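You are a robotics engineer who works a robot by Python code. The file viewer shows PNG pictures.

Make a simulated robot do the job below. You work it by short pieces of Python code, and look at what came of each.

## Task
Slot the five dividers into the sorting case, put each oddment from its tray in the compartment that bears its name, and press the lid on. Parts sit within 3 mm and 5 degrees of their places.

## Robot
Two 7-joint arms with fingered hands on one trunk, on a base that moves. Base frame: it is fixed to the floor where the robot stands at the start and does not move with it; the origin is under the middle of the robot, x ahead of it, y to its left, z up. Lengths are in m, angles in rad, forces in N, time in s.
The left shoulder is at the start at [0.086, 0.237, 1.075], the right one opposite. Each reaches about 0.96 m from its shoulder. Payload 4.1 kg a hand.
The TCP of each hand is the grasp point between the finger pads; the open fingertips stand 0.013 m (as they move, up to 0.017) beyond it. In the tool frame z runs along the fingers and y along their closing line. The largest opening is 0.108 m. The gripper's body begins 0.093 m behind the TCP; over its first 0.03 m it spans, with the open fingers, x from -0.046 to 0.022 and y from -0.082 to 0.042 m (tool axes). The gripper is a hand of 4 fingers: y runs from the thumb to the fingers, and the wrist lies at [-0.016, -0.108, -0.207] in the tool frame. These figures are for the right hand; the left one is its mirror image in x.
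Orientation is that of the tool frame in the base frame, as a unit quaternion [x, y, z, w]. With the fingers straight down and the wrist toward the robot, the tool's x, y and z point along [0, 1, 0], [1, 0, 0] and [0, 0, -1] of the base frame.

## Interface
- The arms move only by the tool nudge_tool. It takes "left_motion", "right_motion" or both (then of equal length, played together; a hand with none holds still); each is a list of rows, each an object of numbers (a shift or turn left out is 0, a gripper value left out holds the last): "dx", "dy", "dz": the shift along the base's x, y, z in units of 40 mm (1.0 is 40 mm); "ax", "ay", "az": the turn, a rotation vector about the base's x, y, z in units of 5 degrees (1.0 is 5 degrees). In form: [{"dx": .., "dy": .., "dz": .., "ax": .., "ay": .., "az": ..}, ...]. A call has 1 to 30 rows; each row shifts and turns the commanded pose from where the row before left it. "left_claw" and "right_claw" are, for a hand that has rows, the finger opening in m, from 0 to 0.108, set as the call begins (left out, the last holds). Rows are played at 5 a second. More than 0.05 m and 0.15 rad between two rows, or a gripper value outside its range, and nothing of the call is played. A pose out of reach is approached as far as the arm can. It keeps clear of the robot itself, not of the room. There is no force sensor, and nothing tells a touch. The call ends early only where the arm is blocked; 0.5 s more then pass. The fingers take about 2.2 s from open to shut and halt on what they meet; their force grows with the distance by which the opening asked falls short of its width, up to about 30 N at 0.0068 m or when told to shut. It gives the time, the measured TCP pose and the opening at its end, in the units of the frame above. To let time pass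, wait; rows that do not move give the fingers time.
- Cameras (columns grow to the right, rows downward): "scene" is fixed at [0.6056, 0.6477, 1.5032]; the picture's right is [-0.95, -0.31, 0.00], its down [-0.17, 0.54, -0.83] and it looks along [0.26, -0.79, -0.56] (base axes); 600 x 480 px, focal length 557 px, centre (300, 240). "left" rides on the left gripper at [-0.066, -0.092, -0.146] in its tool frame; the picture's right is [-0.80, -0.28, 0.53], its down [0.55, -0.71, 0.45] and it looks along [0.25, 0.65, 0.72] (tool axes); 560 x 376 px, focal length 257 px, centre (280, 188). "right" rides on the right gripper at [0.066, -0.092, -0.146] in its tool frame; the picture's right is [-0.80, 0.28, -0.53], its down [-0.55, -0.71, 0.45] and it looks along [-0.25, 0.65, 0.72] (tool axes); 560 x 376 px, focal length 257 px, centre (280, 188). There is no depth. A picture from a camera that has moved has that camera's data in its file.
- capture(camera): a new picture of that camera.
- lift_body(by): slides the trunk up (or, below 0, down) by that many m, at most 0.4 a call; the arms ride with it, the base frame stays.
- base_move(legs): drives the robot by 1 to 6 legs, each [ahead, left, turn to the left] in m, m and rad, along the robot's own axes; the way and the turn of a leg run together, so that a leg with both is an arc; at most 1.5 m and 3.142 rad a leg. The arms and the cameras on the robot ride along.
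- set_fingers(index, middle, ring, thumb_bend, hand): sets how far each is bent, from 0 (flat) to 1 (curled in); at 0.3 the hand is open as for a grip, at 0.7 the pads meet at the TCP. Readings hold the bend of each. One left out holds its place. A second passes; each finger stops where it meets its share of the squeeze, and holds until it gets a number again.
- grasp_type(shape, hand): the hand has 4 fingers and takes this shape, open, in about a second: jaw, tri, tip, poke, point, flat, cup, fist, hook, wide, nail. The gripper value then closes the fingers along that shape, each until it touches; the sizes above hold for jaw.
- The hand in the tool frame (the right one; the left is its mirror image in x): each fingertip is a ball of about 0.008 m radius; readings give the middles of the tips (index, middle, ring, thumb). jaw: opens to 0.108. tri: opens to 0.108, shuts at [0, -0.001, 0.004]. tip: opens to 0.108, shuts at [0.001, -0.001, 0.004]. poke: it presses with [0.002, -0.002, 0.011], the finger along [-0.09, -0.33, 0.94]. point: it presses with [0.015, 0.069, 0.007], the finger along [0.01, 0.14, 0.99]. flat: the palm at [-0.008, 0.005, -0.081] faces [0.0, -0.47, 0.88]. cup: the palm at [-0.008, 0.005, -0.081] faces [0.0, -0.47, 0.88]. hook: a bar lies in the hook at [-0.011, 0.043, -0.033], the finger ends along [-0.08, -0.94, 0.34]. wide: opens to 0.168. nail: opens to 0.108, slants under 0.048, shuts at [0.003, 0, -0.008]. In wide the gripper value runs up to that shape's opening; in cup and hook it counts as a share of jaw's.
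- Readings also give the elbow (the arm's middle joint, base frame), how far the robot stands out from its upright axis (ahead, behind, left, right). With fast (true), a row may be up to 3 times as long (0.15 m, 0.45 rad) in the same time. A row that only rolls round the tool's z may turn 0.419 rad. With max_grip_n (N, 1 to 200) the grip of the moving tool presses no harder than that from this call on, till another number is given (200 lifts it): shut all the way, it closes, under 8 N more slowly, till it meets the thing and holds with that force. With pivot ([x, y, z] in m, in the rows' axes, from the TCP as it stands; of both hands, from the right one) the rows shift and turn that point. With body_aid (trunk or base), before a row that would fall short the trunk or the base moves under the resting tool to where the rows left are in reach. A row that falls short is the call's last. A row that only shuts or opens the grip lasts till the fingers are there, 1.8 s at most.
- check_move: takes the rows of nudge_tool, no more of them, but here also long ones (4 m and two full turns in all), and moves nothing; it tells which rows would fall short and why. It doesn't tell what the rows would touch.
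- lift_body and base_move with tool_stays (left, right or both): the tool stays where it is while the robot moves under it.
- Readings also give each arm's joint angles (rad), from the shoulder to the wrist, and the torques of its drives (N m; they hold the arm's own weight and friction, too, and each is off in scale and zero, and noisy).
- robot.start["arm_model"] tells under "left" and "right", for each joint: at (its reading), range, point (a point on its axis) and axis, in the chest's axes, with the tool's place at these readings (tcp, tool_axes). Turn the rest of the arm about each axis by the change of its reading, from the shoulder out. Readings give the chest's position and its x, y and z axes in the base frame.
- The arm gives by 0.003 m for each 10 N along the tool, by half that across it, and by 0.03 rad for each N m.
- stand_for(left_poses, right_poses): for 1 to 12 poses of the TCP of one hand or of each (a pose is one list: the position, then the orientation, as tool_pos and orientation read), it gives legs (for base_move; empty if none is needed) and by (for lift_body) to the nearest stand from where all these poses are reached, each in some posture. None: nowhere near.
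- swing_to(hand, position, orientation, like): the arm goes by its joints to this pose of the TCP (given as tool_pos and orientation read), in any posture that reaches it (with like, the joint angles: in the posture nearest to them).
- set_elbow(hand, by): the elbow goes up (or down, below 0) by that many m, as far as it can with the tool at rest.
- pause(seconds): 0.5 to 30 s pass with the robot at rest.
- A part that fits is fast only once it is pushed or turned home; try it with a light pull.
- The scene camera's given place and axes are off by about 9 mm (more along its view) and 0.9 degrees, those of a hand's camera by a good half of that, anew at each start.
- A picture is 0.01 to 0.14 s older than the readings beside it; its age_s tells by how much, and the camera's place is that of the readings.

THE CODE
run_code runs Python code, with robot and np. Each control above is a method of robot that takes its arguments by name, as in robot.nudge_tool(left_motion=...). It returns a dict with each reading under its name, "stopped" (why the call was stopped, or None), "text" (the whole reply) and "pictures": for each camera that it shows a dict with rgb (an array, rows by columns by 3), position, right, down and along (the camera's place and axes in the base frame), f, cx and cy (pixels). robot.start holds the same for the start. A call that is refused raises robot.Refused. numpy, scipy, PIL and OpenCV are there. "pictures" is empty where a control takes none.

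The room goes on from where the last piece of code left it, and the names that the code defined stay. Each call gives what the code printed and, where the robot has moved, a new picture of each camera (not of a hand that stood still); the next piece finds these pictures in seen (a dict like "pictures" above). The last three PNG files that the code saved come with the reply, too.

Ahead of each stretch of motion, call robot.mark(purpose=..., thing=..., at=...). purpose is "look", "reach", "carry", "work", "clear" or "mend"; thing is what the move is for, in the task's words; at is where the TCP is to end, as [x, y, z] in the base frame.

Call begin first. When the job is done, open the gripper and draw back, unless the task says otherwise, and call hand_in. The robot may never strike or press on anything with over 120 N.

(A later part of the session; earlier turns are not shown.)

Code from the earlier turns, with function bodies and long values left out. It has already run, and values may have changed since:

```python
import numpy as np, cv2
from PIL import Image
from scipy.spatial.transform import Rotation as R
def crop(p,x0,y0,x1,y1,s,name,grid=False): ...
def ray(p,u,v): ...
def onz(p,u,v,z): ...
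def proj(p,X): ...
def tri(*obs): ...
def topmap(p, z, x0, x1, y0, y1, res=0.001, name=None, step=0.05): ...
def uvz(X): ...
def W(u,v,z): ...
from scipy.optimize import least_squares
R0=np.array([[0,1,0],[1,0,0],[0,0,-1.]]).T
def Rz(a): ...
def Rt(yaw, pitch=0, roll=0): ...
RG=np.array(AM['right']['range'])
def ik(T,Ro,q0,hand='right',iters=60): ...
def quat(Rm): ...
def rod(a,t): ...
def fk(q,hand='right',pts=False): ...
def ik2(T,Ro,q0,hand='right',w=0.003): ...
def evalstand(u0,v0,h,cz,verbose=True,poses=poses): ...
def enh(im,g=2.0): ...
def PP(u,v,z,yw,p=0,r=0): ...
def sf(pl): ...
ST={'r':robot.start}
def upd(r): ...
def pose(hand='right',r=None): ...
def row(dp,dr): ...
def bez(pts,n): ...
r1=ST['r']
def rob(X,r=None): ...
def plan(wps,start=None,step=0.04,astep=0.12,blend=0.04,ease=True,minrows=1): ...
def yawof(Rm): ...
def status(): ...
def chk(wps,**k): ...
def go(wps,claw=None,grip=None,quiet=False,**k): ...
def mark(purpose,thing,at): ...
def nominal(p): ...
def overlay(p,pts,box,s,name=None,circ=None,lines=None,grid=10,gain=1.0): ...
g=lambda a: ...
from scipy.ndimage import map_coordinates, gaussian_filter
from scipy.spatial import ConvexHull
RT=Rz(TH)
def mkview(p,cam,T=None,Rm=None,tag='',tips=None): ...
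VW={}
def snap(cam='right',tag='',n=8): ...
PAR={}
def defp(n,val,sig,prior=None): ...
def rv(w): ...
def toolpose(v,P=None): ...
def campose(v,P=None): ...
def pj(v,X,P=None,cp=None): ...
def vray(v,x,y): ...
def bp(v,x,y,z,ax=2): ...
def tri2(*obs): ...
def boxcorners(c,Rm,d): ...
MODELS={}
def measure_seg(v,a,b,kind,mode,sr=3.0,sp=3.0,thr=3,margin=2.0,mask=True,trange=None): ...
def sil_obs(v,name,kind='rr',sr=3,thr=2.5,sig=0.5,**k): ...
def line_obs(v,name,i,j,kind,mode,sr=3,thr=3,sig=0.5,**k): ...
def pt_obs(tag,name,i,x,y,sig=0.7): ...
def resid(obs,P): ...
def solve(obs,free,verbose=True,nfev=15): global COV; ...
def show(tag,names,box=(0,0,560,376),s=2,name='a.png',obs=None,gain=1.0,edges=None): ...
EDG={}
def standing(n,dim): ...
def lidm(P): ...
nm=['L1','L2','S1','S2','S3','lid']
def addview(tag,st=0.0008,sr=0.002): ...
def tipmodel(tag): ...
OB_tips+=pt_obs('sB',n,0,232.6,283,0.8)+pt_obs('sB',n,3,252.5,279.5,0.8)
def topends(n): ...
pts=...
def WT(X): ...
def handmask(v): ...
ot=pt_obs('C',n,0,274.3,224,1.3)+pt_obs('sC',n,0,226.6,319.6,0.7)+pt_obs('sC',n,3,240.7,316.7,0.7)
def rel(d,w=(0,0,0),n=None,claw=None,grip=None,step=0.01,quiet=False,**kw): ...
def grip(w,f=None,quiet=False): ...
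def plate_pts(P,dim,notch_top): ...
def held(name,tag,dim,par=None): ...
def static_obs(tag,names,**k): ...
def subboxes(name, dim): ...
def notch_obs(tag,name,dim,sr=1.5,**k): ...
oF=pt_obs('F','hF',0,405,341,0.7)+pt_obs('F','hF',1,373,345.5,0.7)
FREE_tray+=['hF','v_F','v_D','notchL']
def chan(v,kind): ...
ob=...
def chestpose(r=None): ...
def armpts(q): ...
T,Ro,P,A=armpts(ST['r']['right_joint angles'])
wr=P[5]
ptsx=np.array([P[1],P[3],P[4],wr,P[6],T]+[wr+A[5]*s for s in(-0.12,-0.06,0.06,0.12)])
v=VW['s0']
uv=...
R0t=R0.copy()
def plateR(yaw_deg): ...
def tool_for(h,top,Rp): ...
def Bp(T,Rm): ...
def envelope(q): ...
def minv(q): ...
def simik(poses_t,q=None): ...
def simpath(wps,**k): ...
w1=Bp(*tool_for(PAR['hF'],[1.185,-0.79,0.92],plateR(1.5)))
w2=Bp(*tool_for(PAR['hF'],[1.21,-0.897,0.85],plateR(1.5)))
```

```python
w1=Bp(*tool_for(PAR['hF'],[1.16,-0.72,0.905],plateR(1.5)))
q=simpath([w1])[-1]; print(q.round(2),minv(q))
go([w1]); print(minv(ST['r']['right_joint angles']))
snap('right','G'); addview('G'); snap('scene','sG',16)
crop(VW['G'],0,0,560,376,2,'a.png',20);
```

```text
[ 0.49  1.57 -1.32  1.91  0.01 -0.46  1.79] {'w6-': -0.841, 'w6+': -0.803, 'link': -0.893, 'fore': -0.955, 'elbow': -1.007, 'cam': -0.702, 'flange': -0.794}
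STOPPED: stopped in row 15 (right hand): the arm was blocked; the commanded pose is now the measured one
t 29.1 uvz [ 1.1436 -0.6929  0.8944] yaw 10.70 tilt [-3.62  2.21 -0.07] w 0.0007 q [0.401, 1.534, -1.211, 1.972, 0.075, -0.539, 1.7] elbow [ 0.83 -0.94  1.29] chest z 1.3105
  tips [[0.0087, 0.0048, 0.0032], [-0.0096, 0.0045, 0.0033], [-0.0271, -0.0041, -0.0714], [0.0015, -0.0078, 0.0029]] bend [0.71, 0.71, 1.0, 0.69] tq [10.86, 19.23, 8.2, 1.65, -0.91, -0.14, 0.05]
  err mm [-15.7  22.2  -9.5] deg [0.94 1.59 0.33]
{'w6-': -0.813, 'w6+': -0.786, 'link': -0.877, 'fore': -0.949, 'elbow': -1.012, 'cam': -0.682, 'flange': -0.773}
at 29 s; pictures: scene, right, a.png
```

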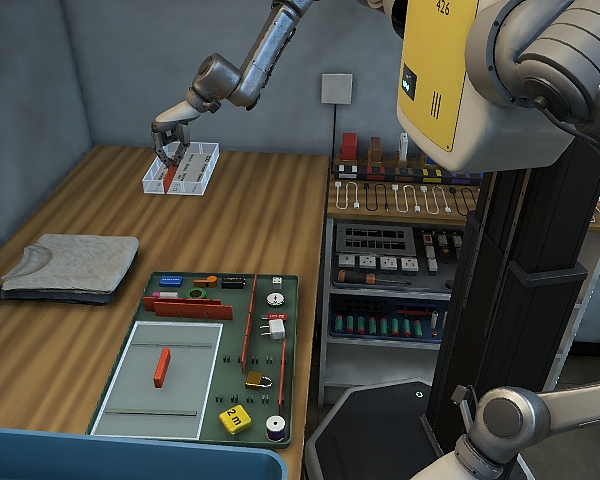

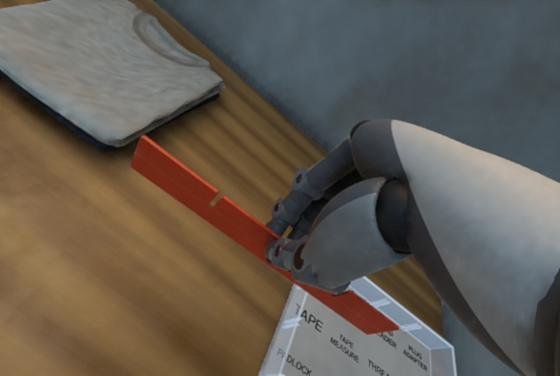

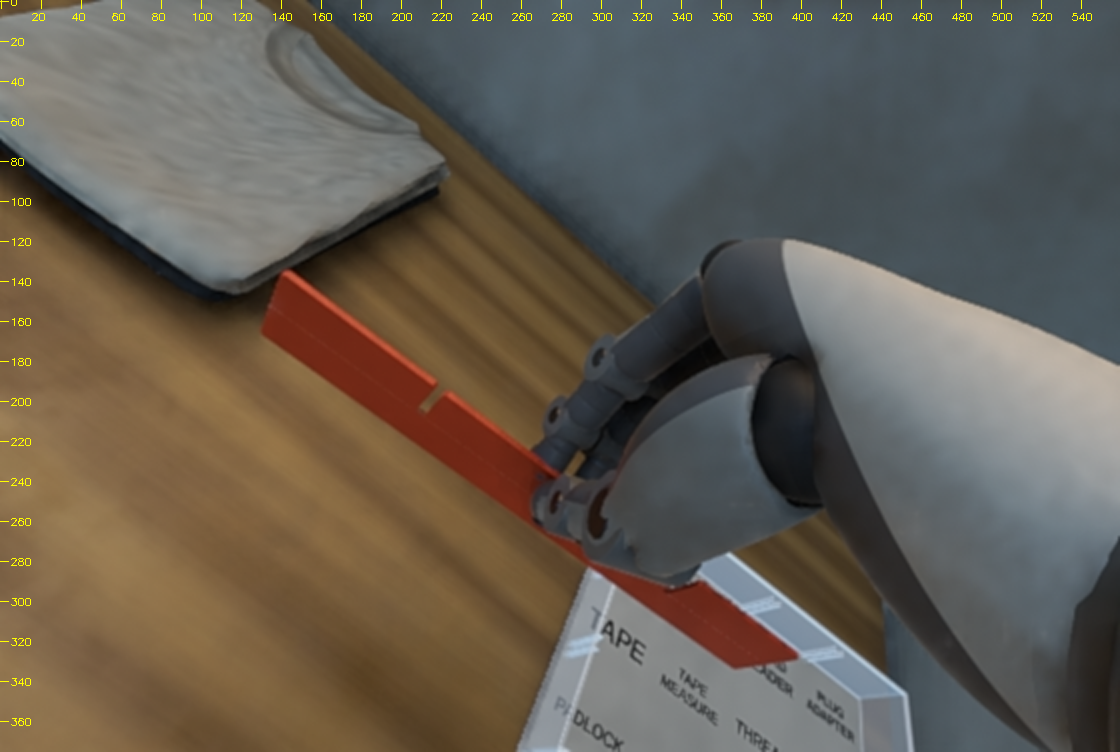

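```python
def family(T,Rm,q0,zs):
    c,Rc=chestpose(); Tc=Rc.T@(T-c); Rcc=Rc.T@Rm; q=np.array(q0); out=[]
    for z in zs:
        def f(q):
            t,r,P,A=fk(q,'right',True); return np.r_[t-Tc,0.3*R.from_matrix(r@Rcc.T).as_rotvec(),0.3*((c+Rc@P[3])[2]-z)]
        s=least_squares(f,np.clip(q,RG[:,0]+1e-3,RG[:,1]-1e-3),bounds=(RG[:,0],RG[:,1]),max_nfev=50); q=s.x
        P=armpts(q)[2]; print('  z',z,'err %.4f'%np.linalg.norm(s.fun[:6]),'q',q.round(2),'elbow',P[3].round(3),min(minv(q).items(),key=lambda a:a[1])); out.append(q)
    return out
T,Rm=pose(); q=ST['r']['right_joint angles']
print('now'); qs=family(RT.T@T,RT.T@Rm,q,[1.25,1.2,1.15,1.1,1.05,1.0,0.97])
print('L put'); family(*tool_for(PAR['hF'],[1.21,-0.897,0.80],plateR(1.5)),qs[3],[1.15,1.1,1.05,1.02]);
print('S put'); family(np.array([1.185,-0.96,0.80]),plateR(-83),qs[3],[1.15,1.1,1.05,1.02]);
crop(VW['sG'],130,0,420,200,4,'a.png',20);
```

```text
now
  z 1.25 err 0.0000 q [ 0.2   1.46 -0.93  1.98  0.22 -0.6   1.46] elbow [ 0.807 -0.942  1.25 ] ('elbow', -1.017)
  z 1.2 err 0.0000 q [ 0.02  1.32 -0.62  2.    0.37 -0.7   1.18] elbow [ 0.778 -0.942  1.2  ] ('elbow', -1.017)
  z 1.15 err 0.0000 q [-0.07  1.17 -0.41  2.01  0.45 -0.82  0.95] elbow [ 0.753 -0.93   1.15 ] ('elbow', -1.005)
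  z 1.1 err 0.0000 q [-0.1   1.01 -0.24  2.01  0.5  -0.94  0.74] elbow [ 0.733 -0.908  1.1  ] ('elbow', -0.983)
  z 1.05 err 0.0000 q [-0.11  0.83 -0.09  2.02  0.51 -1.06  0.54] elbow [ 0.718 -0.871  1.05 ] ('elbow', -0.946)
  z 1.0 err 0.0000 q [-0.08  0.62  0.07  2.01  0.49 -1.21  0.32] elbow [ 0.71  -0.815  1.   ] ('elbow', -0.89)
  z 0.97 err 0.0000 q [-0.03  0.46  0.19  2.01  0.45 -1.32  0.15] elbow [ 0.713 -0.762  0.97 ] ('elbow', -0.837)
L put
  z 1.15 err 0.0000 q [ 0.05  1.17 -0.48  1.33  1.13 -0.36  0.18] elbow [ 0.783 -0.919  1.15 ] ('w6+', -1.005)
  z 1.1 err 0.0000 q [-0.    1.   -0.16  1.32  1.08 -0.57 -0.03] elbow [ 0.765 -0.897  1.1  ] ('w6+', -1.006)
  z 1.05 err 0.0000 q [ 0.02  0.81  0.13  1.31  0.96 -0.79 -0.23] elbow [ 0.76  -0.856  1.05 ] ('w6+', -1.006)
  z 1.02 err 0.0000 q [ 0.08  0.67  0.34  1.3   0.85 -0.94 -0.37] elbow [ 0.769 -0.817  1.02 ] ('w6+', -1.006)
S put
  z 1.15 err 0.0000 q [ 0.32  1.14 -0.79  1.23  0.64 -1.28  2.09] elbow [ 0.847 -0.883  1.15 ] ('elbow', -0.958)
  z 1.1 err 0.0000 q [ 0.23  0.98 -0.45  1.18  0.43 -1.37  1.9 ] elbow [ 0.828 -0.862  1.1  ] ('flange', -0.955)
  z 1.05 err 0.0000 q [ 0.21  0.78 -0.11  1.12  0.15 -1.42  1.68] elbow [ 0.822 -0.818  1.05 ] ('flange', -0.955)
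  z 1.02 err 0.0000 q [ 0.27  0.6   0.2   1.06 -0.12 -1.4   1.47] elbow [ 0.83  -0.768  1.02 ] ('flange', -0.955)
at 29 s; pictures: a.png
```

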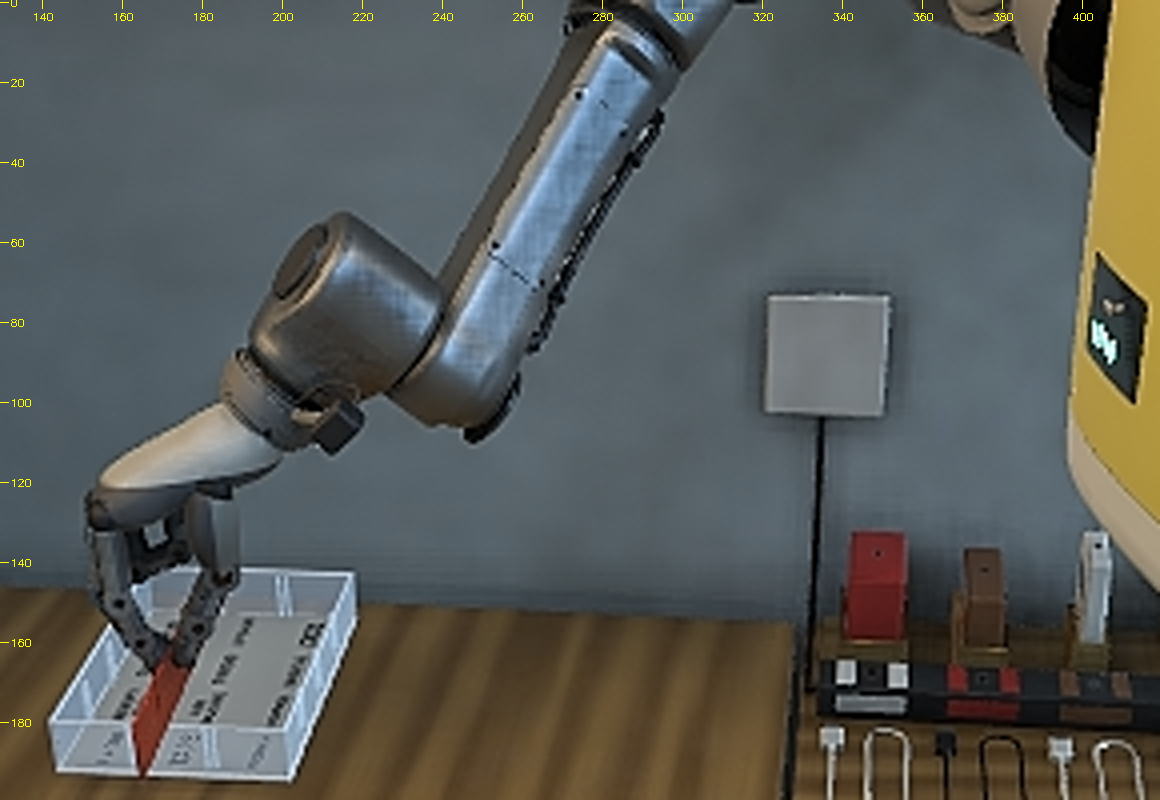

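```python
a=[enh(crop(VW['G'],410,290,480,376,6,'t.jpg',10)),enh(crop(VW['r1'],400,290,470,376,6,'t.jpg',10)),enh(crop(VW['r3'],360,290,430,376,6,'t.jpg',10))]
Image.fromarray(np.hstack(a)).save('a.png')
print(tri2(('G',441.5,334),('s0',98,146),('r0',391,96),('r1',418.5,315),('r3',381,348)))
rows,ps=plan([w1],start=Bp(*toolpose(VW['F'])))
for q in simik([(RT.T@p,RT.T@r) for p,r in ps[1:]],VW['F']['q']):
    T,Ro,P,A=armpts(q); print(T.round(3),P[3].round(3),A[3].round(2))
```

```text
(array([ 1.4451, -1.0285,  0.7771]), [[-3.8, -73.4], [12.6, -2.1], [0.4, 3.5], [-1.6, 13.2], [-6.0, 15.2]])
[ 0.924 -0.274  0.867] [ 0.92  -0.617  1.04 ] [0.69 0.36 0.63]
[ 0.936 -0.297  0.869] [ 0.925 -0.644  1.048] [0.69 0.36 0.63]
[ 0.955 -0.332  0.872] [ 0.929 -0.685  1.064] [0.69 0.35 0.63]
[ 0.973 -0.367  0.875] [ 0.93  -0.725  1.083] [0.69 0.34 0.63]
[ 0.992 -0.402  0.878] [ 0.927 -0.764  1.105] [0.69 0.34 0.64]
[ 1.011 -0.436  0.881] [ 0.92  -0.801  1.131] [0.69 0.33 0.64]
[ 1.029 -0.471  0.884] [ 0.91  -0.833  1.158] [0.69 0.33 0.64]
[ 1.048 -0.506  0.887] [ 0.898 -0.861  1.185] [0.69 0.32 0.65]
[ 1.066 -0.541  0.89 ] [ 0.885 -0.884  1.212] [0.69 0.32 0.65]
[ 1.085 -0.576  0.892] [ 0.872 -0.901  1.237] [0.68 0.33 0.66]
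[ 1.104 -0.611  0.895] [ 0.859 -0.914  1.26 ] [0.68 0.33 0.66]
[ 1.122 -0.645  0.898] [ 0.848 -0.924  1.278] [0.67 0.33 0.66]
[ 1.141 -0.68   0.901] [ 0.84  -0.93   1.292] [0.67 0.34 0.66]
[ 1.153 -0.703  0.903] [ 0.835 -0.933  1.299] [0.67 0.34 0.66]
[ 1.159 -0.715  0.904] [ 0.833 -0.934  1.302] [0.67 0.34 0.66]
at 29 s; pictures: a.png
```

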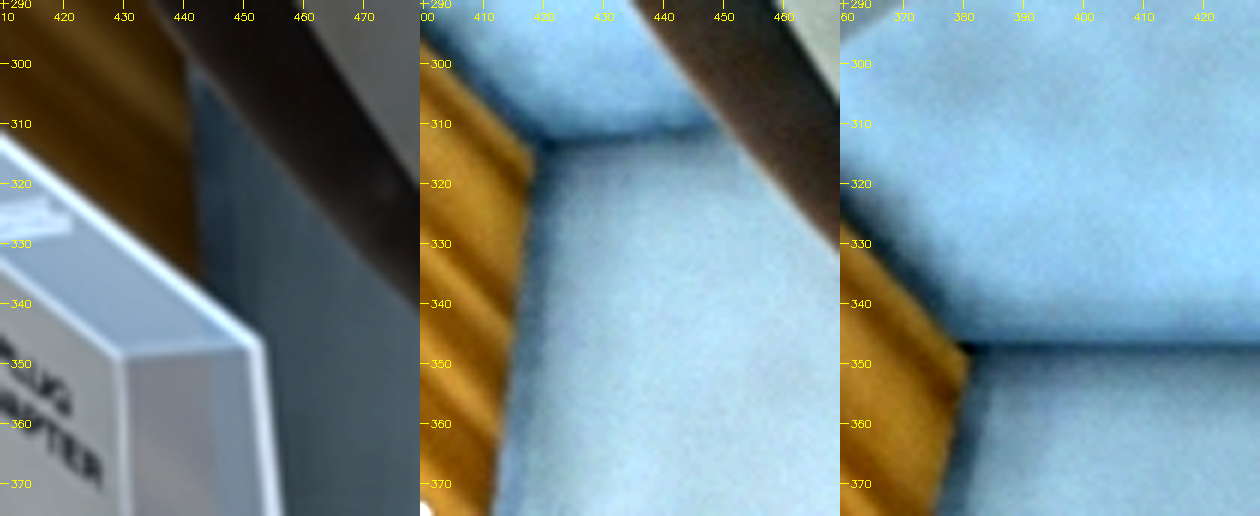

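```python
print(tri2(('s0',98,145.5),('r0',391,96),('r1',418.5,316),('r3',381,350)))
print(bp(VW['G'],441,305,0.76),bp(VW['G'],443,334,0.76),bp(VW['r1'],412,372,.76),bp(VW['r3'],375,372,.76))
A_=[];b_=[]
for t,x,y in [('s0',62,2),('s0',76,75),('s0',92,143),('r0',505,1),('r0',452,45),('r0',396,93),('r1',422,313),('r1',446,311),('r3',384,347),('r3',428,347)]:
    o,d=vray(VW[t],x,y); n=np.array([-d[1],d[0]]);n/=np.linalg.norm(n); A_.append(n);b_.append(n@o[:2])
s=np.linalg.lstsq(np.array(A_),np.array(b_),rcond=None); print('corner',s[0],(np.array(A_)@s[0]-b_).round(3))
for uv in [(322,74),(352,74),(351,103),(321,103)]: print(bp(VW['s0'],*uv,s[0][1]+0.02,1))
print(bp(VW['s0'],250,0,s[0][1],1),bp(VW['s0'],330,0,s[0][1],1))
# what the earlier pictures saw of the wall near the elbow
for t in ('r0','r1','r2','r3','A','l0','s0'):
    c,Rc=campose(VW[t]); X=np.array([0.84,-1.0,1.33]); print(t,pj(VW[t],X).round(0),((X-c)@Rc)[2].round(2))
```

```text
(array([ 1.4983, -1.0475,  0.765 ]), [[-1.2, -1.4], [-1.0, 0.2], [0.6, 1.2], [-0.6, 0.1]])
[ 1.3682 -1.0551  0.76  ] [ 1.3142 -1.0556  0.76  ] [ 1.3282 -1.0516  0.76  ] [ 1.4354 -1.0528  0.76  ]
corner [ 1.5266 -1.0697] [ 0.002 -0.002  0.002 -0.    -0.001  0.004 -0.004 -0.003  0.001  0.001]
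[ 0.8098 -1.0497  1.0102]
[ 0.7273 -1.0497  1.0135]
[ 0.7248 -1.0497  0.931 ]
[ 0.8097 -1.0497  0.9271]
[ 1.007  -1.0697  1.1919] [ 0.7965 -1.0697  1.198 ]
r0 [775.  84.] 0.36
r1 [-3856. -4896.] -0.03
r2 [-276. -852.] -0.13
r3 [ -500. -1597.] -0.08
A [-4076. -2276.] -0.04
l0 [-1668.  4080.] -0.06
s0 [313. -54.] 1.32
at 29 s; pictures: none, as the robot has not moved
```

```python
def simroute(wps,q,start,label='',every=3):
    rows,ps=plan(wps,start=start); qs=simik([(RT.T@p,RT.T@r) for p,r in ps[1:]],q)
    E=np.array([armpts(x)[2][3] for x in qs]); mg=np.array([np.minimum(x-RG[:,0],RG[:,1]-x) for x in qs]); mv=min(min(minv(x).values()) for x in qs)
    err=np.linalg.norm(armpts(qs[-1])[0]-RT.T@wps[-1][0])
    print(label,'end q',qs[-1].round(2),'elbow end',E[-1].round(2),'elbow vmin %.3f zmin %.2f zmax %.2f'%(E[:,1].min(),E[:,2].min(),E[:,2].max()),'env %.3f'%mv,'margin %.2f j%d'%(mg.min(),mg.min(0).argmin()+1),'err %.3f'%err)
    return qs[-1]
Tn,Rn=pose()
for k in (4,5,6):
    q=qs[k]; print('start elbow',armpts(q)[2][3].round(2))
    a=Bp(*tool_for(PAR['hF'],[1.21,-0.897,0.85],plateR(1.5))); b=Bp(*tool_for(PAR['hF'],[1.21,-0.897,0.80],plateR(1.5)))
    q=simroute([a,b],q,(Tn,Rn),' to case')
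    c=(W(0.896,-0.29,0.87),Rt(8)); d=(W(0.896,-0.29,0.795),Rt(8))
    q=simroute([a,c,d],q,b,' to L1')
    q=simroute([c,a,b],q,d,' to case')
    e=(W(1.007,-0.305,0.87),Rt(95)); f=(W(1.007,-0.305,0.795),Rt(95))
    q=simroute([a,e,f],q,b,' to S2')
    g=(W(1.185,-0.96,0.87),Rt(-83)); h=(W(1.185,-0.96,0.80),Rt(-83))
    q=simroute([e,g,h],q,f,' to case')
```

```text
start elbow [ 0.72 -0.87  1.05]
 to case end q [-0.    0.97 -0.11  1.32  1.06 -0.61 -0.06] elbow end [ 0.76 -0.89  1.09] elbow vmin -0.909 zmin 1.05 zmax 1.11 env -1.006 margin 0.52 j4 err 0.000
 to L1 end q [-0.09  0.06 -0.94  1.89 -0.59 -1.46  1.03] elbow end [ 0.62 -0.6   0.93] elbow vmin -0.909 zmin 0.93 zmax 1.11 env -1.006 margin 0.25 j4 err 0.000
 to case end q [-0.    1.   -0.16  1.32  1.08 -0.57 -0.03] elbow end [ 0.76 -0.9   1.1 ] elbow vmin -0.914 zmin 0.93 zmax 1.12 env -1.006 margin 0.25 j4 err 0.000
 to S2 end q [ 0.45  0.59 -0.91  1.85  0.94 -1.01 -0.38] elbow end [ 0.87 -0.71  1.02] elbow vmin -0.919 zmin 1.02 zmax 1.12 env -1.006 margin 0.42 j4 err 0.000
 to case end q [ 0.25  0.64  0.12  1.07 -0.05 -1.41  1.52] elbow end [ 0.83 -0.78  1.03] elbow vmin -0.840 zmin 1.00 zmax 1.05 env -0.955 margin 0.33 j4 err 0.000
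start elbow [ 0.71 -0.82  1.  ]
 to case end q [ 0.02  0.8   0.15  1.31  0.96 -0.8  -0.24] elbow end [ 0.76 -0.85  1.05] elbow vmin -0.866 zmin 1.00 zmax 1.06 env -1.006 margin 0.52 j4 err 0.000
 to L1 end q [-0.22 -0.09 -0.81  1.86 -0.69 -1.34  0.85] elbow end [ 0.57 -0.56  0.94] elbow vmin -0.866 zmin 0.93 zmax 1.06 env -1.006 margin 0.26 j4 err 0.000
 to case end q [ 0.02  0.81  0.13  1.31  0.96 -0.79 -0.23] elbow end [ 0.76 -0.86  1.05] elbow vmin -0.868 zmin 0.93 zmax 1.06 env -1.006 margin 0.26 j4 err 0.000
 to S2 end q [ 0.34  0.46 -0.73  1.84  0.88 -1.17 -0.51] elbow end [ 0.83 -0.69  0.99] elbow vmin -0.873 zmin 0.99 zmax 1.06 env -1.006 margin 0.43 j4 err 0.000
 to case end q [ 0.3   0.54  0.33  1.04 -0.24 -1.38  1.39] elbow end [ 0.84 -0.75  1.01] elbow vmin -0.784 zmin 0.97 zmax 1.01 env -0.955 margin 0.33 j4 err 0.000
start elbow [ 0.71 -0.76  0.97]
 to case end q [ 0.07  0.68  0.33  1.3   0.86 -0.93 -0.36] elbow end [ 0.77 -0.82  1.02] elbow vmin -0.829 zmin 0.97 zmax 1.03 env -1.006 margin 0.53 j4 err 0.000
 to L1 end q [-0.33 -0.24 -0.7   1.85 -0.77 -1.22  0.68] elbow end [ 0.53 -0.52  0.95] elbow vmin -0.829 zmin 0.93 zmax 1.03 env -1.006 margin 0.12 j2 err 0.000
 to case end q [ 0.07  0.67  0.33  1.3   0.86 -0.93 -0.36] elbow end [ 0.77 -0.82  1.02] elbow vmin -0.828 zmin 0.93 zmax 1.03 env -1.006 margin 0.12 j2 err 0.000
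 to S2 end q [ 0.27  0.34 -0.59  1.83  0.82 -1.31 -0.62] elbow end [ 0.8  -0.66  0.97] elbow vmin -0.831 zmin 0.97 zmax 1.03 env -1.006 margin 0.44 j4 err 0.000
 to case end q [ 0.35  0.46  0.49  1.01 -0.39 -1.34  1.29] elbow end [ 0.85 -0.72  1.01] elbow vmin -0.729 zmin 0.95 zmax 1.01 env -0.955 margin 0.34 j4 err 0.000
at 29 s; pictures: none, as the robot has not moved
```

```python
mark('mend','first long divider',W(1.08,-0.57,0.89))
go([(W(1.08,-0.57,0.89),Rn)])
ez=ST['r']['right_elbow'][2]
T,Rm=pose(); family(RT.T@T,RT.T@Rm,ST['r']['right_joint angles'],[ez-0.05,ez-0.1,ez-0.15,1.02,0.99,0.97]);
```

```text
t 30.8 uvz [ 1.0812 -0.5673  0.8913] yaw 10.71 tilt [-3.75  2.02 -0.07] w 0.0007 q [0.447, 1.34, -1.258, 2.222, 0.024, -0.979, 1.707] elbow [ 0.86 -0.9   1.22] chest z 1.3086
  tips [[0.0087, 0.0048, 0.0032], [-0.0104, 0.0049, 0.0039], [-0.0271, -0.0041, -0.0714], [0.0015, -0.0078, 0.0029]] bend [0.71, 0.71, 1.0, 0.69] tq [11.35, 15.16, 7.42, 3.38, -1.27, -0.06, -0.04]
  err mm [1.2 2.7 1.3] deg [-0.17 -0.16 -0.01]
  z 1.1691 err 0.0000 q [ 0.24  1.23 -0.96  2.22  0.1  -1.03  1.48] elbow [ 0.822 -0.909  1.169] ('elbow', -0.984)
  z 1.1191 err 0.0000 q [ 0.09  1.1  -0.73  2.22  0.15 -1.1   1.27] elbow [ 0.788 -0.899  1.119] ('elbow', -0.974)
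  z 1.0691000000000002 err 0.0000 q [-0.    0.94 -0.55  2.22  0.17 -1.17  1.06] elbow [ 0.755 -0.877  1.069] ('elbow', -0.952)
  z 1.02 err 0.0000 q [-0.06  0.75 -0.39  2.22  0.18 -1.24  0.84] elbow [ 0.723 -0.838  1.02 ] ('elbow', -0.913)
  z 0.99 err 0.0000 q [-0.08  0.61 -0.29  2.21  0.17 -1.3   0.69] elbow [ 0.704 -0.803  0.99 ] ('elbow', -0.878)
  z 0.97 err 0.0000 q [-0.08  0.51 -0.22  2.21  0.16 -1.34  0.57] elbow [ 0.692 -0.772  0.97 ] ('elbow', -0.847)
at 31 s; pictures: scene, right
```

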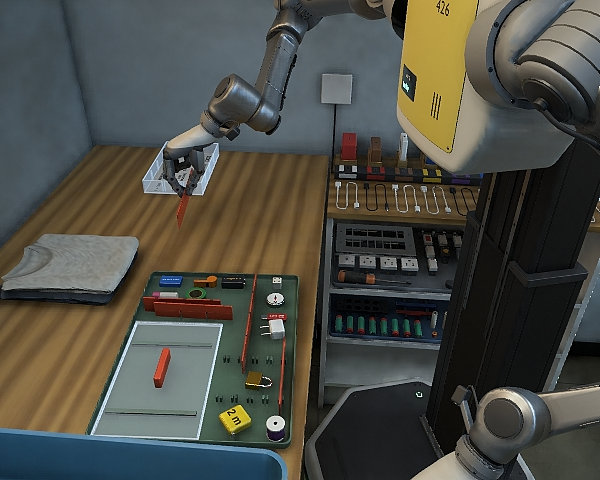

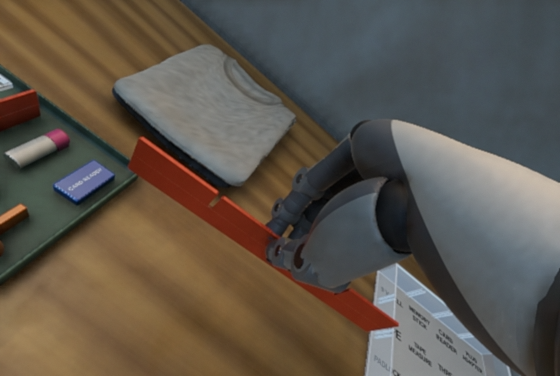

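```python
snap('right','H'); addview('H')
r=upd(robot.set_elbow(hand='right',by=-0.24)); status()
snap('right','I'); addview('I'); snap('scene','sI',16)
def fit_held(tag,dim,prev,stag=None,name=None,verbose=True,big=6):
    name=name or 'h'+tag
    defp(name,PAR[prev] if isinstance(prev,str) else prev,[.003,.002,.003,.1,.1,.15]); held(name,tag,dim)
    for it,sr in enumerate([big,big,4,2.5,2]):
        ob=sil_obs(VW[tag],name,kind='red',thr=5,sr=sr)
        if it>=3:
            ob+=notch_obs(tag,name,dim)
            if stag: ob+=sil_obs(VW[stag],name,kind='red',thr=5,sr=2,sig=1.0)
        solve(ob,[name],verbose=verbose and it==4,nfev=5)
    if verbose: print('  deg',np.degrees(PAR[name][3:]).round(2))
    return ob
obG=fit_held('G','dimL',PAR['hF']+[0,0,0,0,0.03,-0.08],big=9)
obH=fit_held('H','dimL','hG'); obI=fit_held('I','dimL','hH')
Image.fromarray(np.vstack([show('G',['hG'],(110,110,480,376),3,None,obG),show('I',['hI'],(110,110,480,376),3,None,obI)])).save('a.png')
crop(VW['H'],350,250,530,376,6,'b.png',10);
```

```text
t 32.8 uvz [ 1.0796 -0.5685  0.8899] yaw 10.61 tilt [-3.59  2.05 -0.06] w 0.0001 q [-0.094, 0.546, -0.239, 2.224, 0.166, -1.318, 0.609] elbow [ 0.69 -0.79  0.98] chest z 1.3087
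  tips [[0.0094, 0.005, 0.0046], [-0.008, 0.0042, 0.0038], [-0.0271, -0.0041, -0.0714], [0.0015, -0.0078, 0.0029]] bend [0.71, 0.71, 1.0, 0.69] tq [7.62, 9.53, 4.29, 7.07, -1.41, 0.6, 0.09]
n 172 median|r| px 0.18 frac>1px 0.04
  hG [-4.7 -0.4 -1.4 92.1 32.3 73.4] +- [0.1 0.2 0.3 7.2 3.  1.5]
  deg [5.28 1.85 4.2 ]
n 172 median|r| px 0.26 frac>1px 0.01
  hH [ -5.    0.3  -1.5 111.7  39.6  53.4] +- [0.1 0.2 0.3 7.7 2.8 1.3]
  deg [6.4  2.27 3.06]
n 172 median|r| px 0.26 frac>1px 0.00
  hI [ -4.3   0.6  -1.4 117.9  35.8  42.9] +- [0.1 0.2 0.3 7.5 2.9 1.3]
  deg [6.75 2.05 2.46]
at 33 s; pictures: scene, a.png, b.png
```

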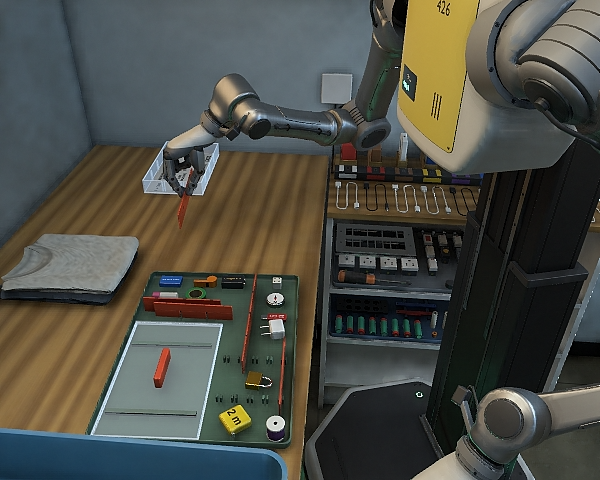

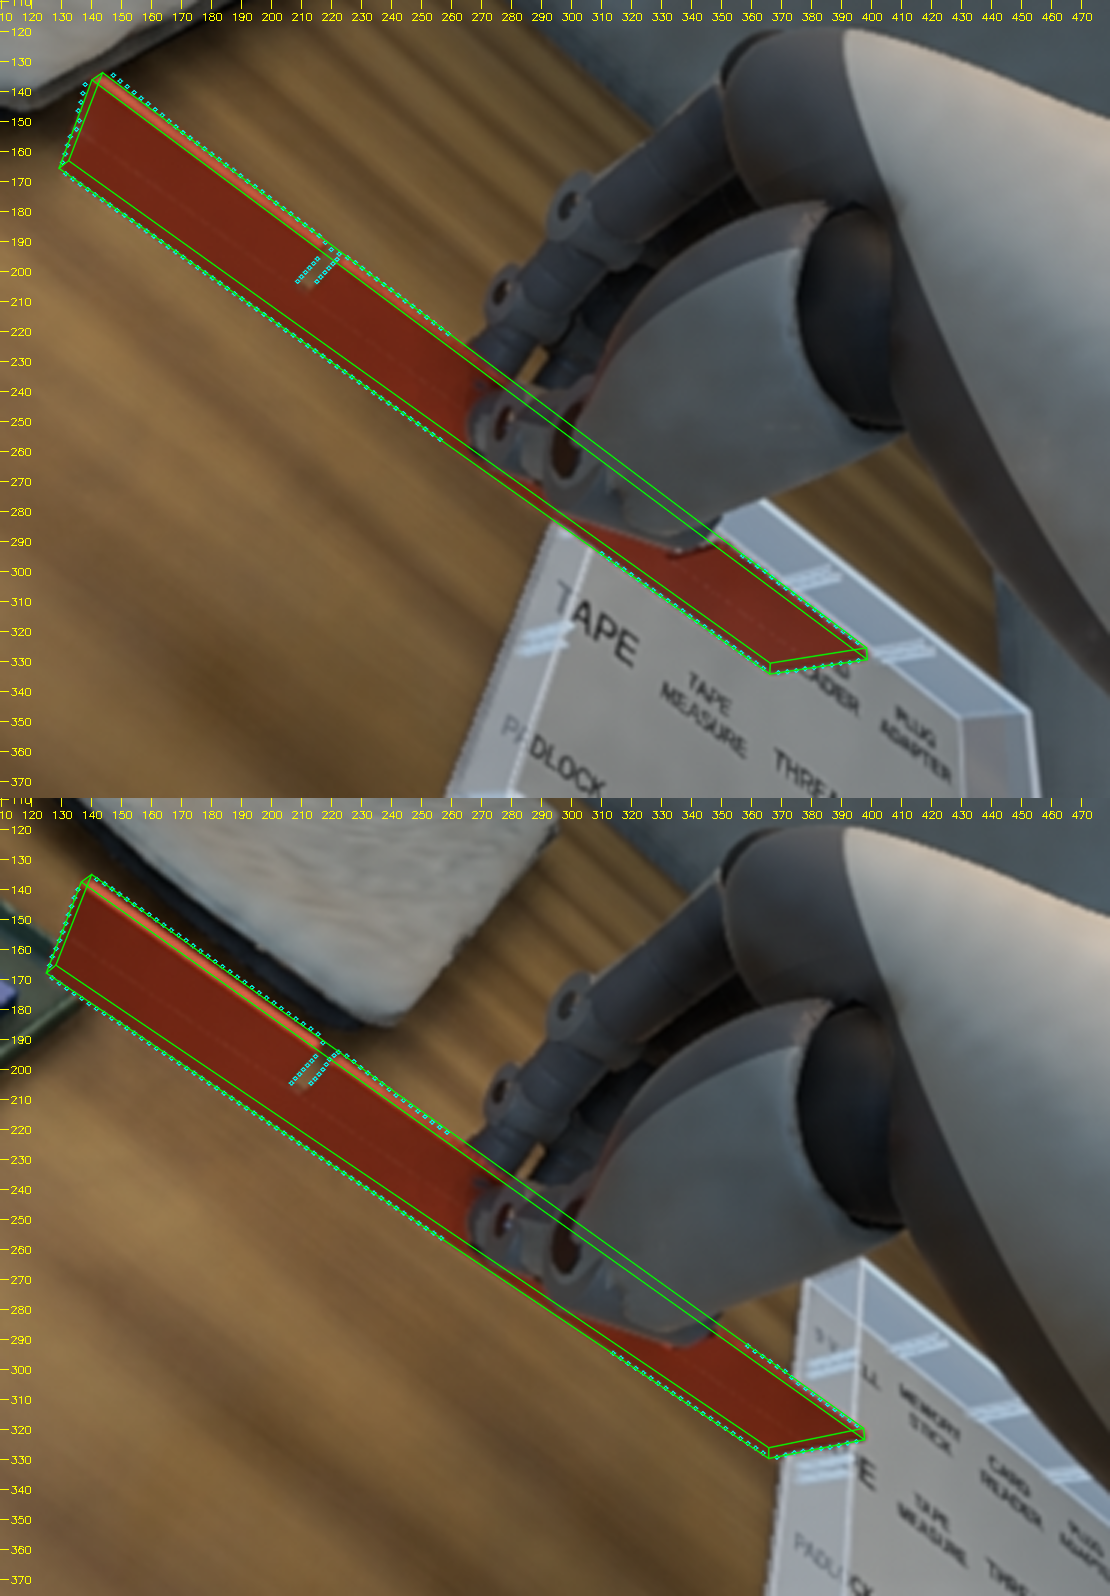

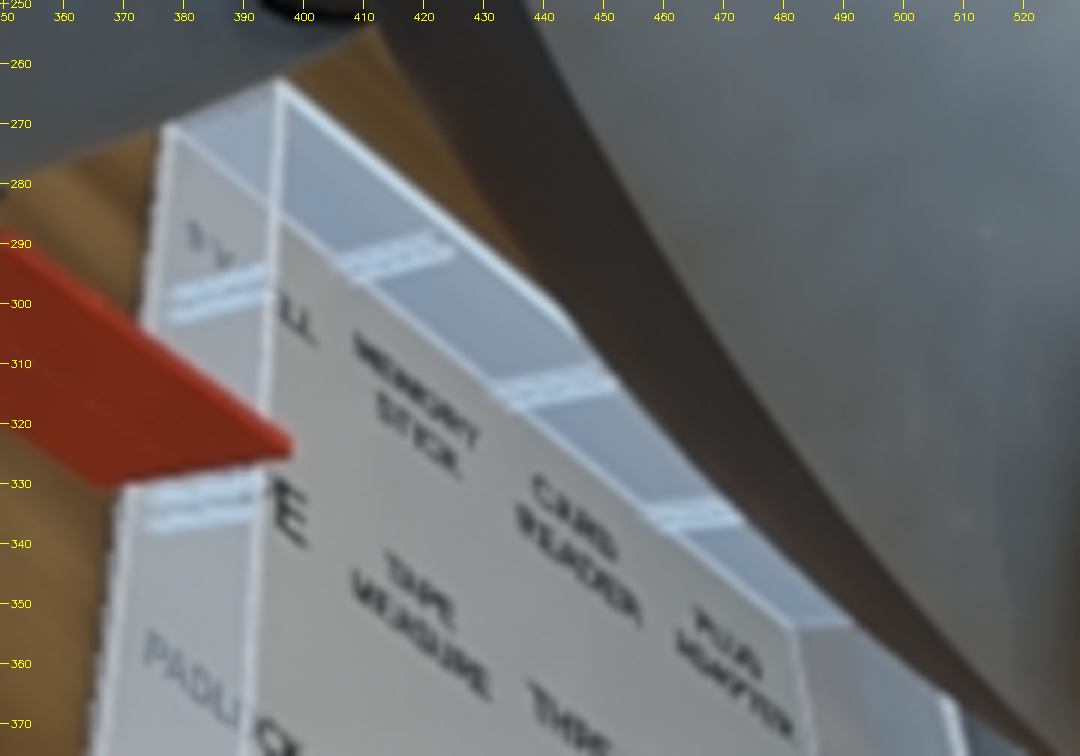

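```python
defp('case',[1.185,-0.897,0.762,np.radians(1.5)],[.02,.02,.01,.1]); defp('dimC',[0.158,0.248,0.042],[.01,.01,.005])
def casef(P):
    u,v,z,yaw=P['case']; return np.array([u,v,z]),Rz(yaw)
def casem(P):
    c,Rm=casef(P); d=P['dimC']; return boxcorners(c+[0,0,d[2]/2],Rm,d)
MODELS['case']=casem
# index 4*(far)+2*(left)+(top)
oc=pt_obs('H','case',7,396.3,262.3,1)+pt_obs('H','case',6,376.8,270,1)+pt_obs('G','case',5,453.3,345.7,1)+pt_obs('A','case',6,417.3,274,1)+pt_obs('A','case',2,418.5,345.5,1)+pt_obs('A','case',3,436.3,344.7,1)
oc+=pt_obs('s0','case',7,141.5,179.3,1)+pt_obs('s0','case',3,201.3,182,1)+pt_obs('s0','case',1,218,142.3,1)+pt_obs('s0','case',5,166,140.5,1)+pt_obs('s0','case',6,143.3,192.5,1)+pt_obs('s0','case',2,202.7,195,1)+pt_obs('r0','case',7,356.5,89.5,1)+pt_obs('r0','case',6,348.3,97.3,1)
solve(oc,['case','dimC'])
def cpt(x,y,z): c,Rm=casef(PAR); return c+Rm@np.array([x,y,z])
cy=np.degrees(PAR['case'][3])
mark('carry','first long divider',WT(cpt(0.025,0,0.04)))
a=Bp(*tool_for(PAR['hI'],cpt(0.0,0.03,0.135),plateR(cy)))
q=simroute([a],ST['r']['right_joint angles'],pose())
go([a],step=0.035); print(minv(ST['r']['right_joint angles']))
snap('right','J'); addview('J'); snap('scene','sJ',16)
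show('J',['case'],name='a.png');
```

```text
n 28 median|r| px 0.22 frac>1px 0.04
  case [1183.6 -892.9  765.    31. ] +- [1.7 2.8 1.9 6.7]
  dimC [157.1 245.4  38.5] +- [1.7 2.6 1.4]
 end q [-0.15  0.89  0.14  1.75  0.67 -0.91  0.3 ] elbow end [ 0.71 -0.89  1.07] elbow vmin -0.893 zmin 0.98 zmax 1.07 env -0.968 margin 0.31 j4 err 0.000
t 36.3 uvz [ 1.1834 -0.8584  0.8985] yaw 4.47 tilt [-6.8  -2.14  0.13] w 0.0008 q [-0.162, 0.892, 0.141, 1.761, 0.663, -0.913, 0.298] elbow [ 0.71 -0.89  1.07] chest z 1.3089
  tips [[0.009, 0.0062, 0.0036], [-0.0103, 0.0043, 0.0034], [-0.0271, -0.0041, -0.0714], [0.0015, -0.0078, 0.0029]] bend [0.71, 0.71, 1.0, 0.69] tq [6.39, 18.54, 8.62, 5.08, -1.18, 0.69, 0.03]
  err mm [1.5 0.4 0.1] deg [ 0.07 -0.09  0.11]
{'w6-': -0.833, 'w6+': -0.947, 'link': -0.884, 'fore': -0.939, 'elbow': -0.968, 'cam': -0.825, 'flange': -0.922}
at 36 s; pictures: scene, right, a.png
```

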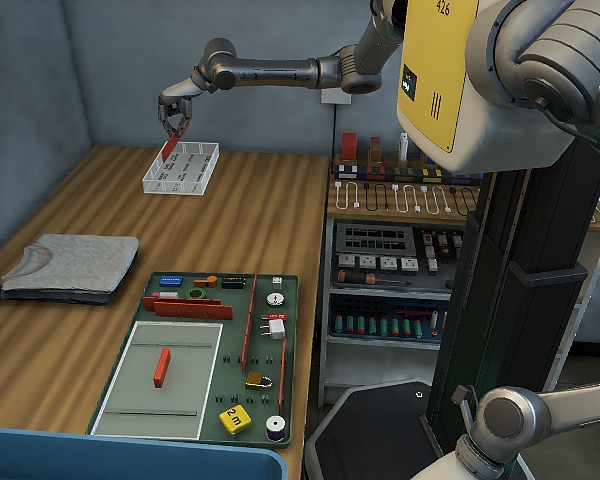

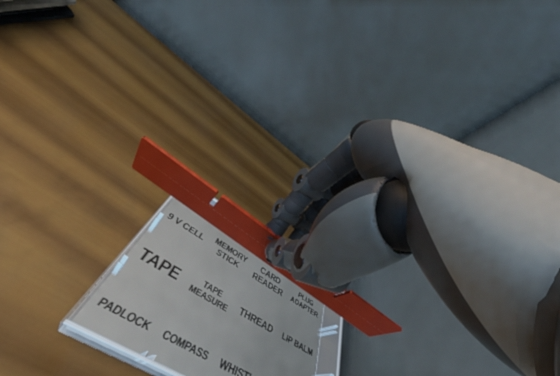

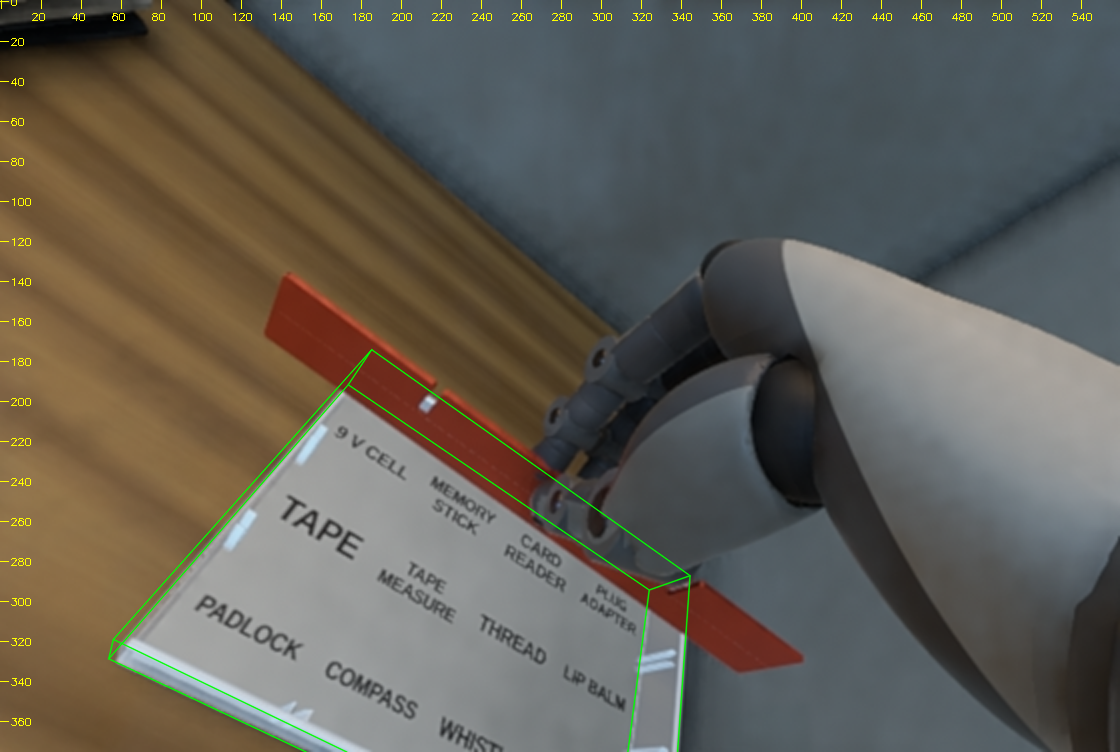

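```python
crop(VW['J'],50,190,180,376,6,'a.png',10);crop(VW['J'],290,290,360,376,10,'b.png',10);
Image.fromarray(np.hstack([crop(VW['G'],255,280,325,376,8,'t.jpg',10),crop(VW['G'],345,270,415,366,8,'t.jpg',10)])).save('c.png')
```

```text
at 36 s; pictures: a.png, b.png, c.png
```

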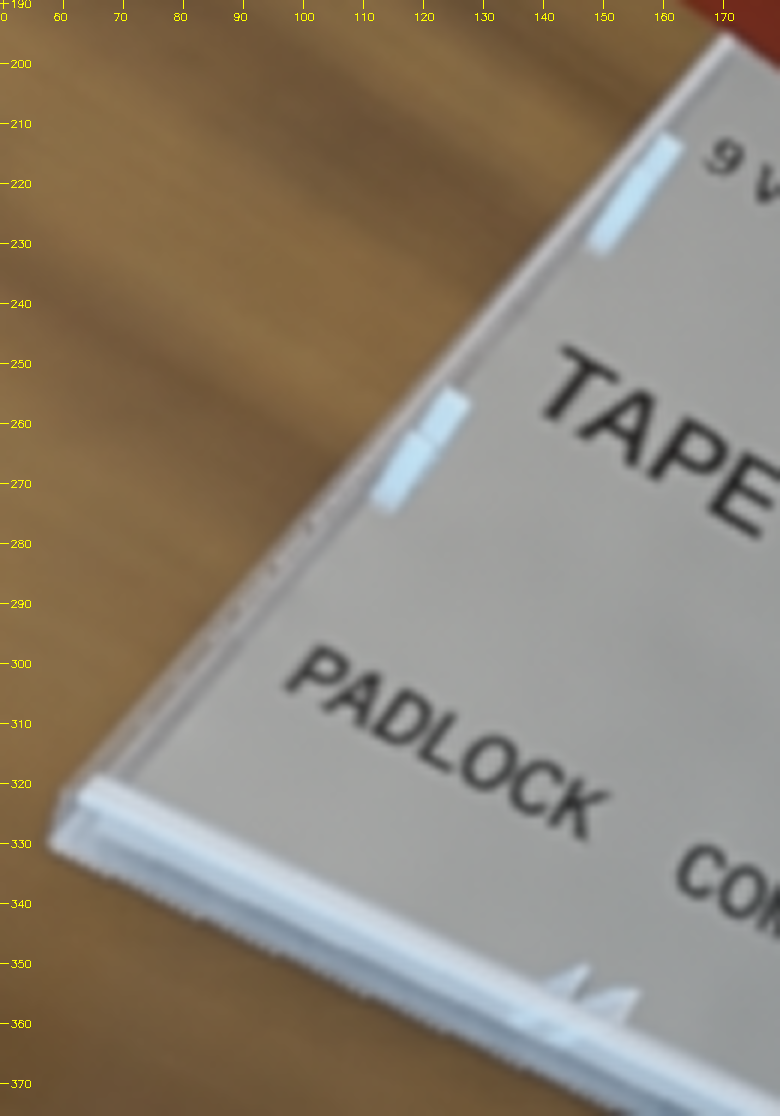

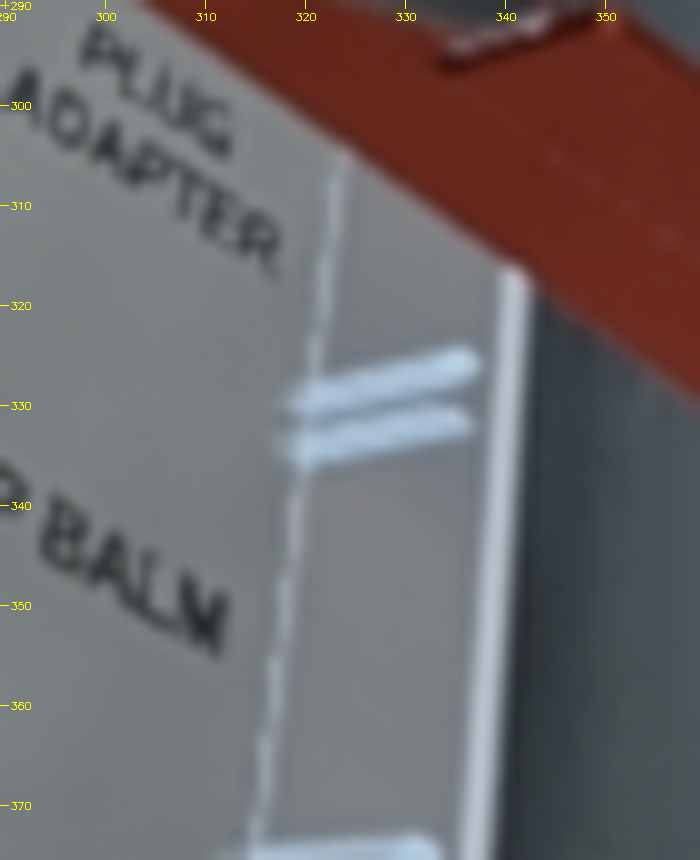

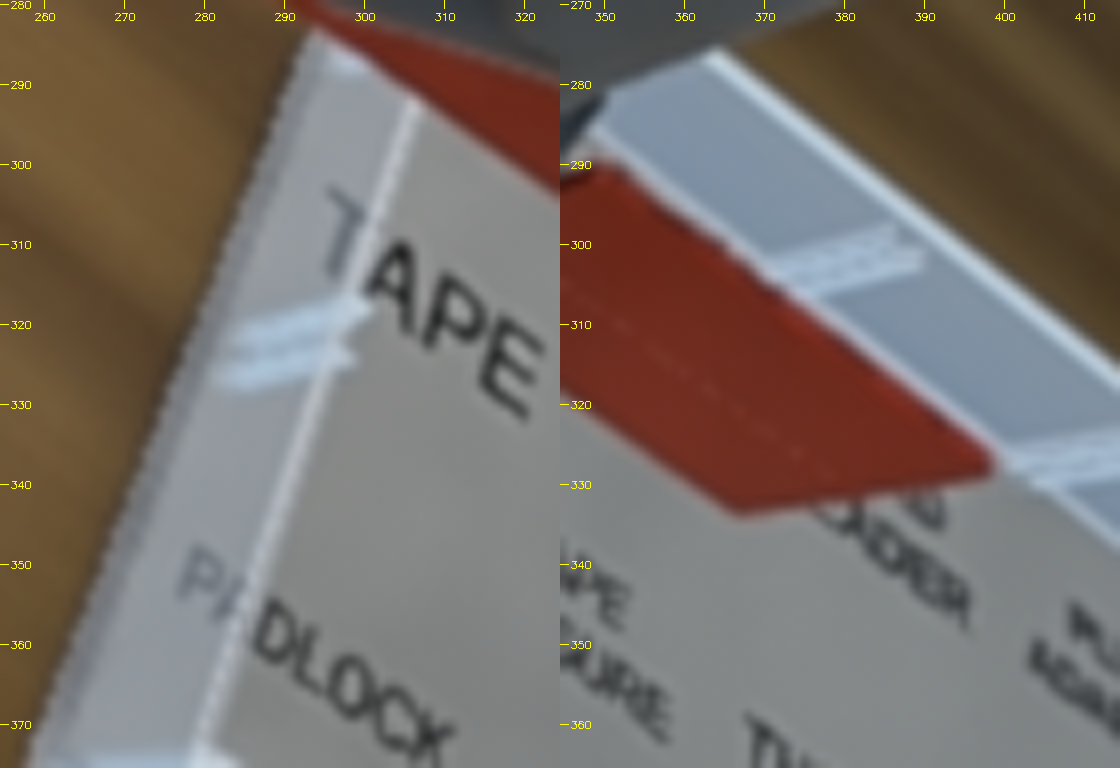

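```python
defp('wallC',[0.0028],0.001)
defp('rib',[0.025,0.060,0.004,0.004,0.003,0.003],[.002,.002,.001,.001,.002,.002])  # pu,pv,half width of pair,depth,top below rim,floor above table
def rimm(P):
    c,Rm=casef(P); a,b,H=P['dimC']/[2,2,1]; t=P['wallC'][0]
    sq=np.array([[-1,-1],[1,-1],[1,1],[-1,1]])
    X=np.vstack([np.c_[sq*[a,b],[H]*4],np.c_[sq*[a-t,b-t],[H]*4],np.c_[sq*[a,b],[0]*4]])
    return c+X@Rm.T
MODELS['rim']=rimm; EDG['rim']=[(i+k,(i+1)%4+k) for k in(0,4,8) for i in range(4)]
RIBS=[]
def mkrib(name,side,k):
    def f(P):
        c,Rm=casef(P); a,b,H=P['dimC']/[2,2,1]; t=P['wallC'][0]; pu,pv,hw,dp,tp,fl=P['rib']; zc=(H-tp+fl)/2; hh=H-tp-fl
        if side in 'LR': s=1 if side=='L' else -1; return boxcorners(c+Rm@[k*pu,s*(b-t-dp/2),zc],Rm,[2*hw,dp,hh])
        s=1 if side=='B' else -1; return boxcorners(c+Rm@[s*(a-t-dp/2),k*pv,zc],Rm,[dp,2*hw,hh])
    MODELS[name]=f; RIBS.append(name)
for s in 'LR':
    for k in(-1,1): mkrib('rib%s%d'%(s,k),s,k)
for s in 'FB':
    for k in(-1,0,1): mkrib('rib%s%d'%(s,k),s,k)
def occ_mask(tag,names,grow=3):
    v=VW[tag]; m=np.zeros(v['rgb'].shape[:2],np.uint8)
    for n in names:
        uv=pj(v,MODELS[n](PAR)); cv2.fillConvexPoly(m,np.round(uv[ConvexHull(uv).vertices]).astype(np.int32),1)
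    m=cv2.dilate(m,np.ones((2*grow+1,2*grow+1),np.uint8)); return m
def filt(ob,m):
    out=[]
    for o in ob:
        p=o[5]; k=m[p[:,1].round().astype(int),p[:,0].round().astype(int)]==0
        if k.sum(): out.append(o[:5]+(p[k],o[6]))
    return out
def case_obs(tag,occ=(),sr=2.0,ribs=True,sig=0.5):
    v=VW[tag]; ob=[]; X=rimm(PAR); uv=pj(v,X); cen=uv[:4].mean(0); c,Rc=campose(v)
    if (((X-c)@Rc)[:,2]<0.03).any(): return []
    hull=list(ConvexHull(uv).vertices)
    for i in range(4):
        j=(i+1)%4; d=uv[j]-uv[i]; n=np.array([d[1],-d[0]])/np.linalg.norm(d); so=1 if (uv[i]-cen)@n>0 else -1   # +n is outward if so>0
        hpx=((uv[8+i]+uv[8+j])/2-(uv[i]+uv[j])/2)@n*so
        if abs(hpx)>6:
            ob+=line_obs(v,'rim',i,j,'blue',-so,sr=sr,thr=5,sig=sig,margin=5)+line_obs(v,'rim',4+i,4+j,'blue',so,sr=sr,thr=5,sig=sig,margin=5)
            if hpx>6: ob+=line_obs(v,'rim',8+i,8+j,'blue',-so,sr=sr,thr=8,sig=sig*1.5,margin=5)
    if ribs:
        for n in RIBS:
            for o in sil_obs(v,n,kind='blue',thr=5,sr=sr,sp=2.0,margin=1.5,sig=sig):
                if o[3]//2==o[4]//2: ob.append(o)
    return filt(ob,occ_mask(tag,occ)) if len(occ) else ob
obJ=fit_held('J','dimL','hG')
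CV={'G':['hG'],'H':['hH'],'I':['hI'],'J':['hJ'],'A':[]}
oc2=oc+pt_obs('J','case',2,57.5,330,1)+pt_obs('J','case',3,61,321,1.5)
fr=['case','dimC','v_G','v_H','v_I','v_J']
solve(oc2,fr,verbose=False)
for it,sr in enumerate([4,3,2,2]):
    ob=[]
    for t,o in CV.items(): ob+=case_obs(t,o,sr=sr,ribs=it>0)
    solve(ob+oc2,fr+(['rib','wallC'] if it>1 else []),verbose=it==3,nfev=5)
show('J',['rim']+RIBS,(40,170,360,376),4,'a.png',ob);show('G',['rim']+RIBS,(250,260,470,376),5,'b.png',ob);show('H',['rim']+RIBS,(350,250,530,376),6,'c.png',ob);
```

```text
n 173 median|r| px 0.08 frac>1px 0.00
  hJ [-4.5 -0.1 -1.1 95.7  9.1 88.7] +- [0.1 0.2 0.3 6.7 2.7 1.3]
  deg [5.49 0.52 5.08]
n 767 median|r| px 0.18 frac>1px 0.02
  case [1184.9 -894.8  764.8   34.4] +- [0.5 0.9 0.6 1.5]
  dimC [157.5 247.4  36.4] +- [0.5 0.8 0.3]
  v_G [ 0.9  0.3  0.4  0.1 -0.8 -0.3] +- [0.4 0.4 0.6 1.5 1.8 1.2]
  v_H [-0.2 -0.4 -0.1 -0.1  0.1  0.5] +- [0.5 0.5 0.6 1.7 1.7 1.2]
  v_I [ 0.5  0.2  0.1  0.  -0.5  1.8] +- [0.5 0.5 0.6 1.7 1.7 1.2]
  v_J [ 0.7  0.4  0.7 -0.9 -0.2  0.6] +- [0.3 0.6 0.6 1.9 1.8 1.2]
  rib [24.9 59.8  4.   3.5  3.   3. ] +- [0.1 0.3 0.1 0.2 2.  2. ]
  wallC [4.] +- [0.1]
at 36 s; pictures: a.png, b.png, c.png
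```

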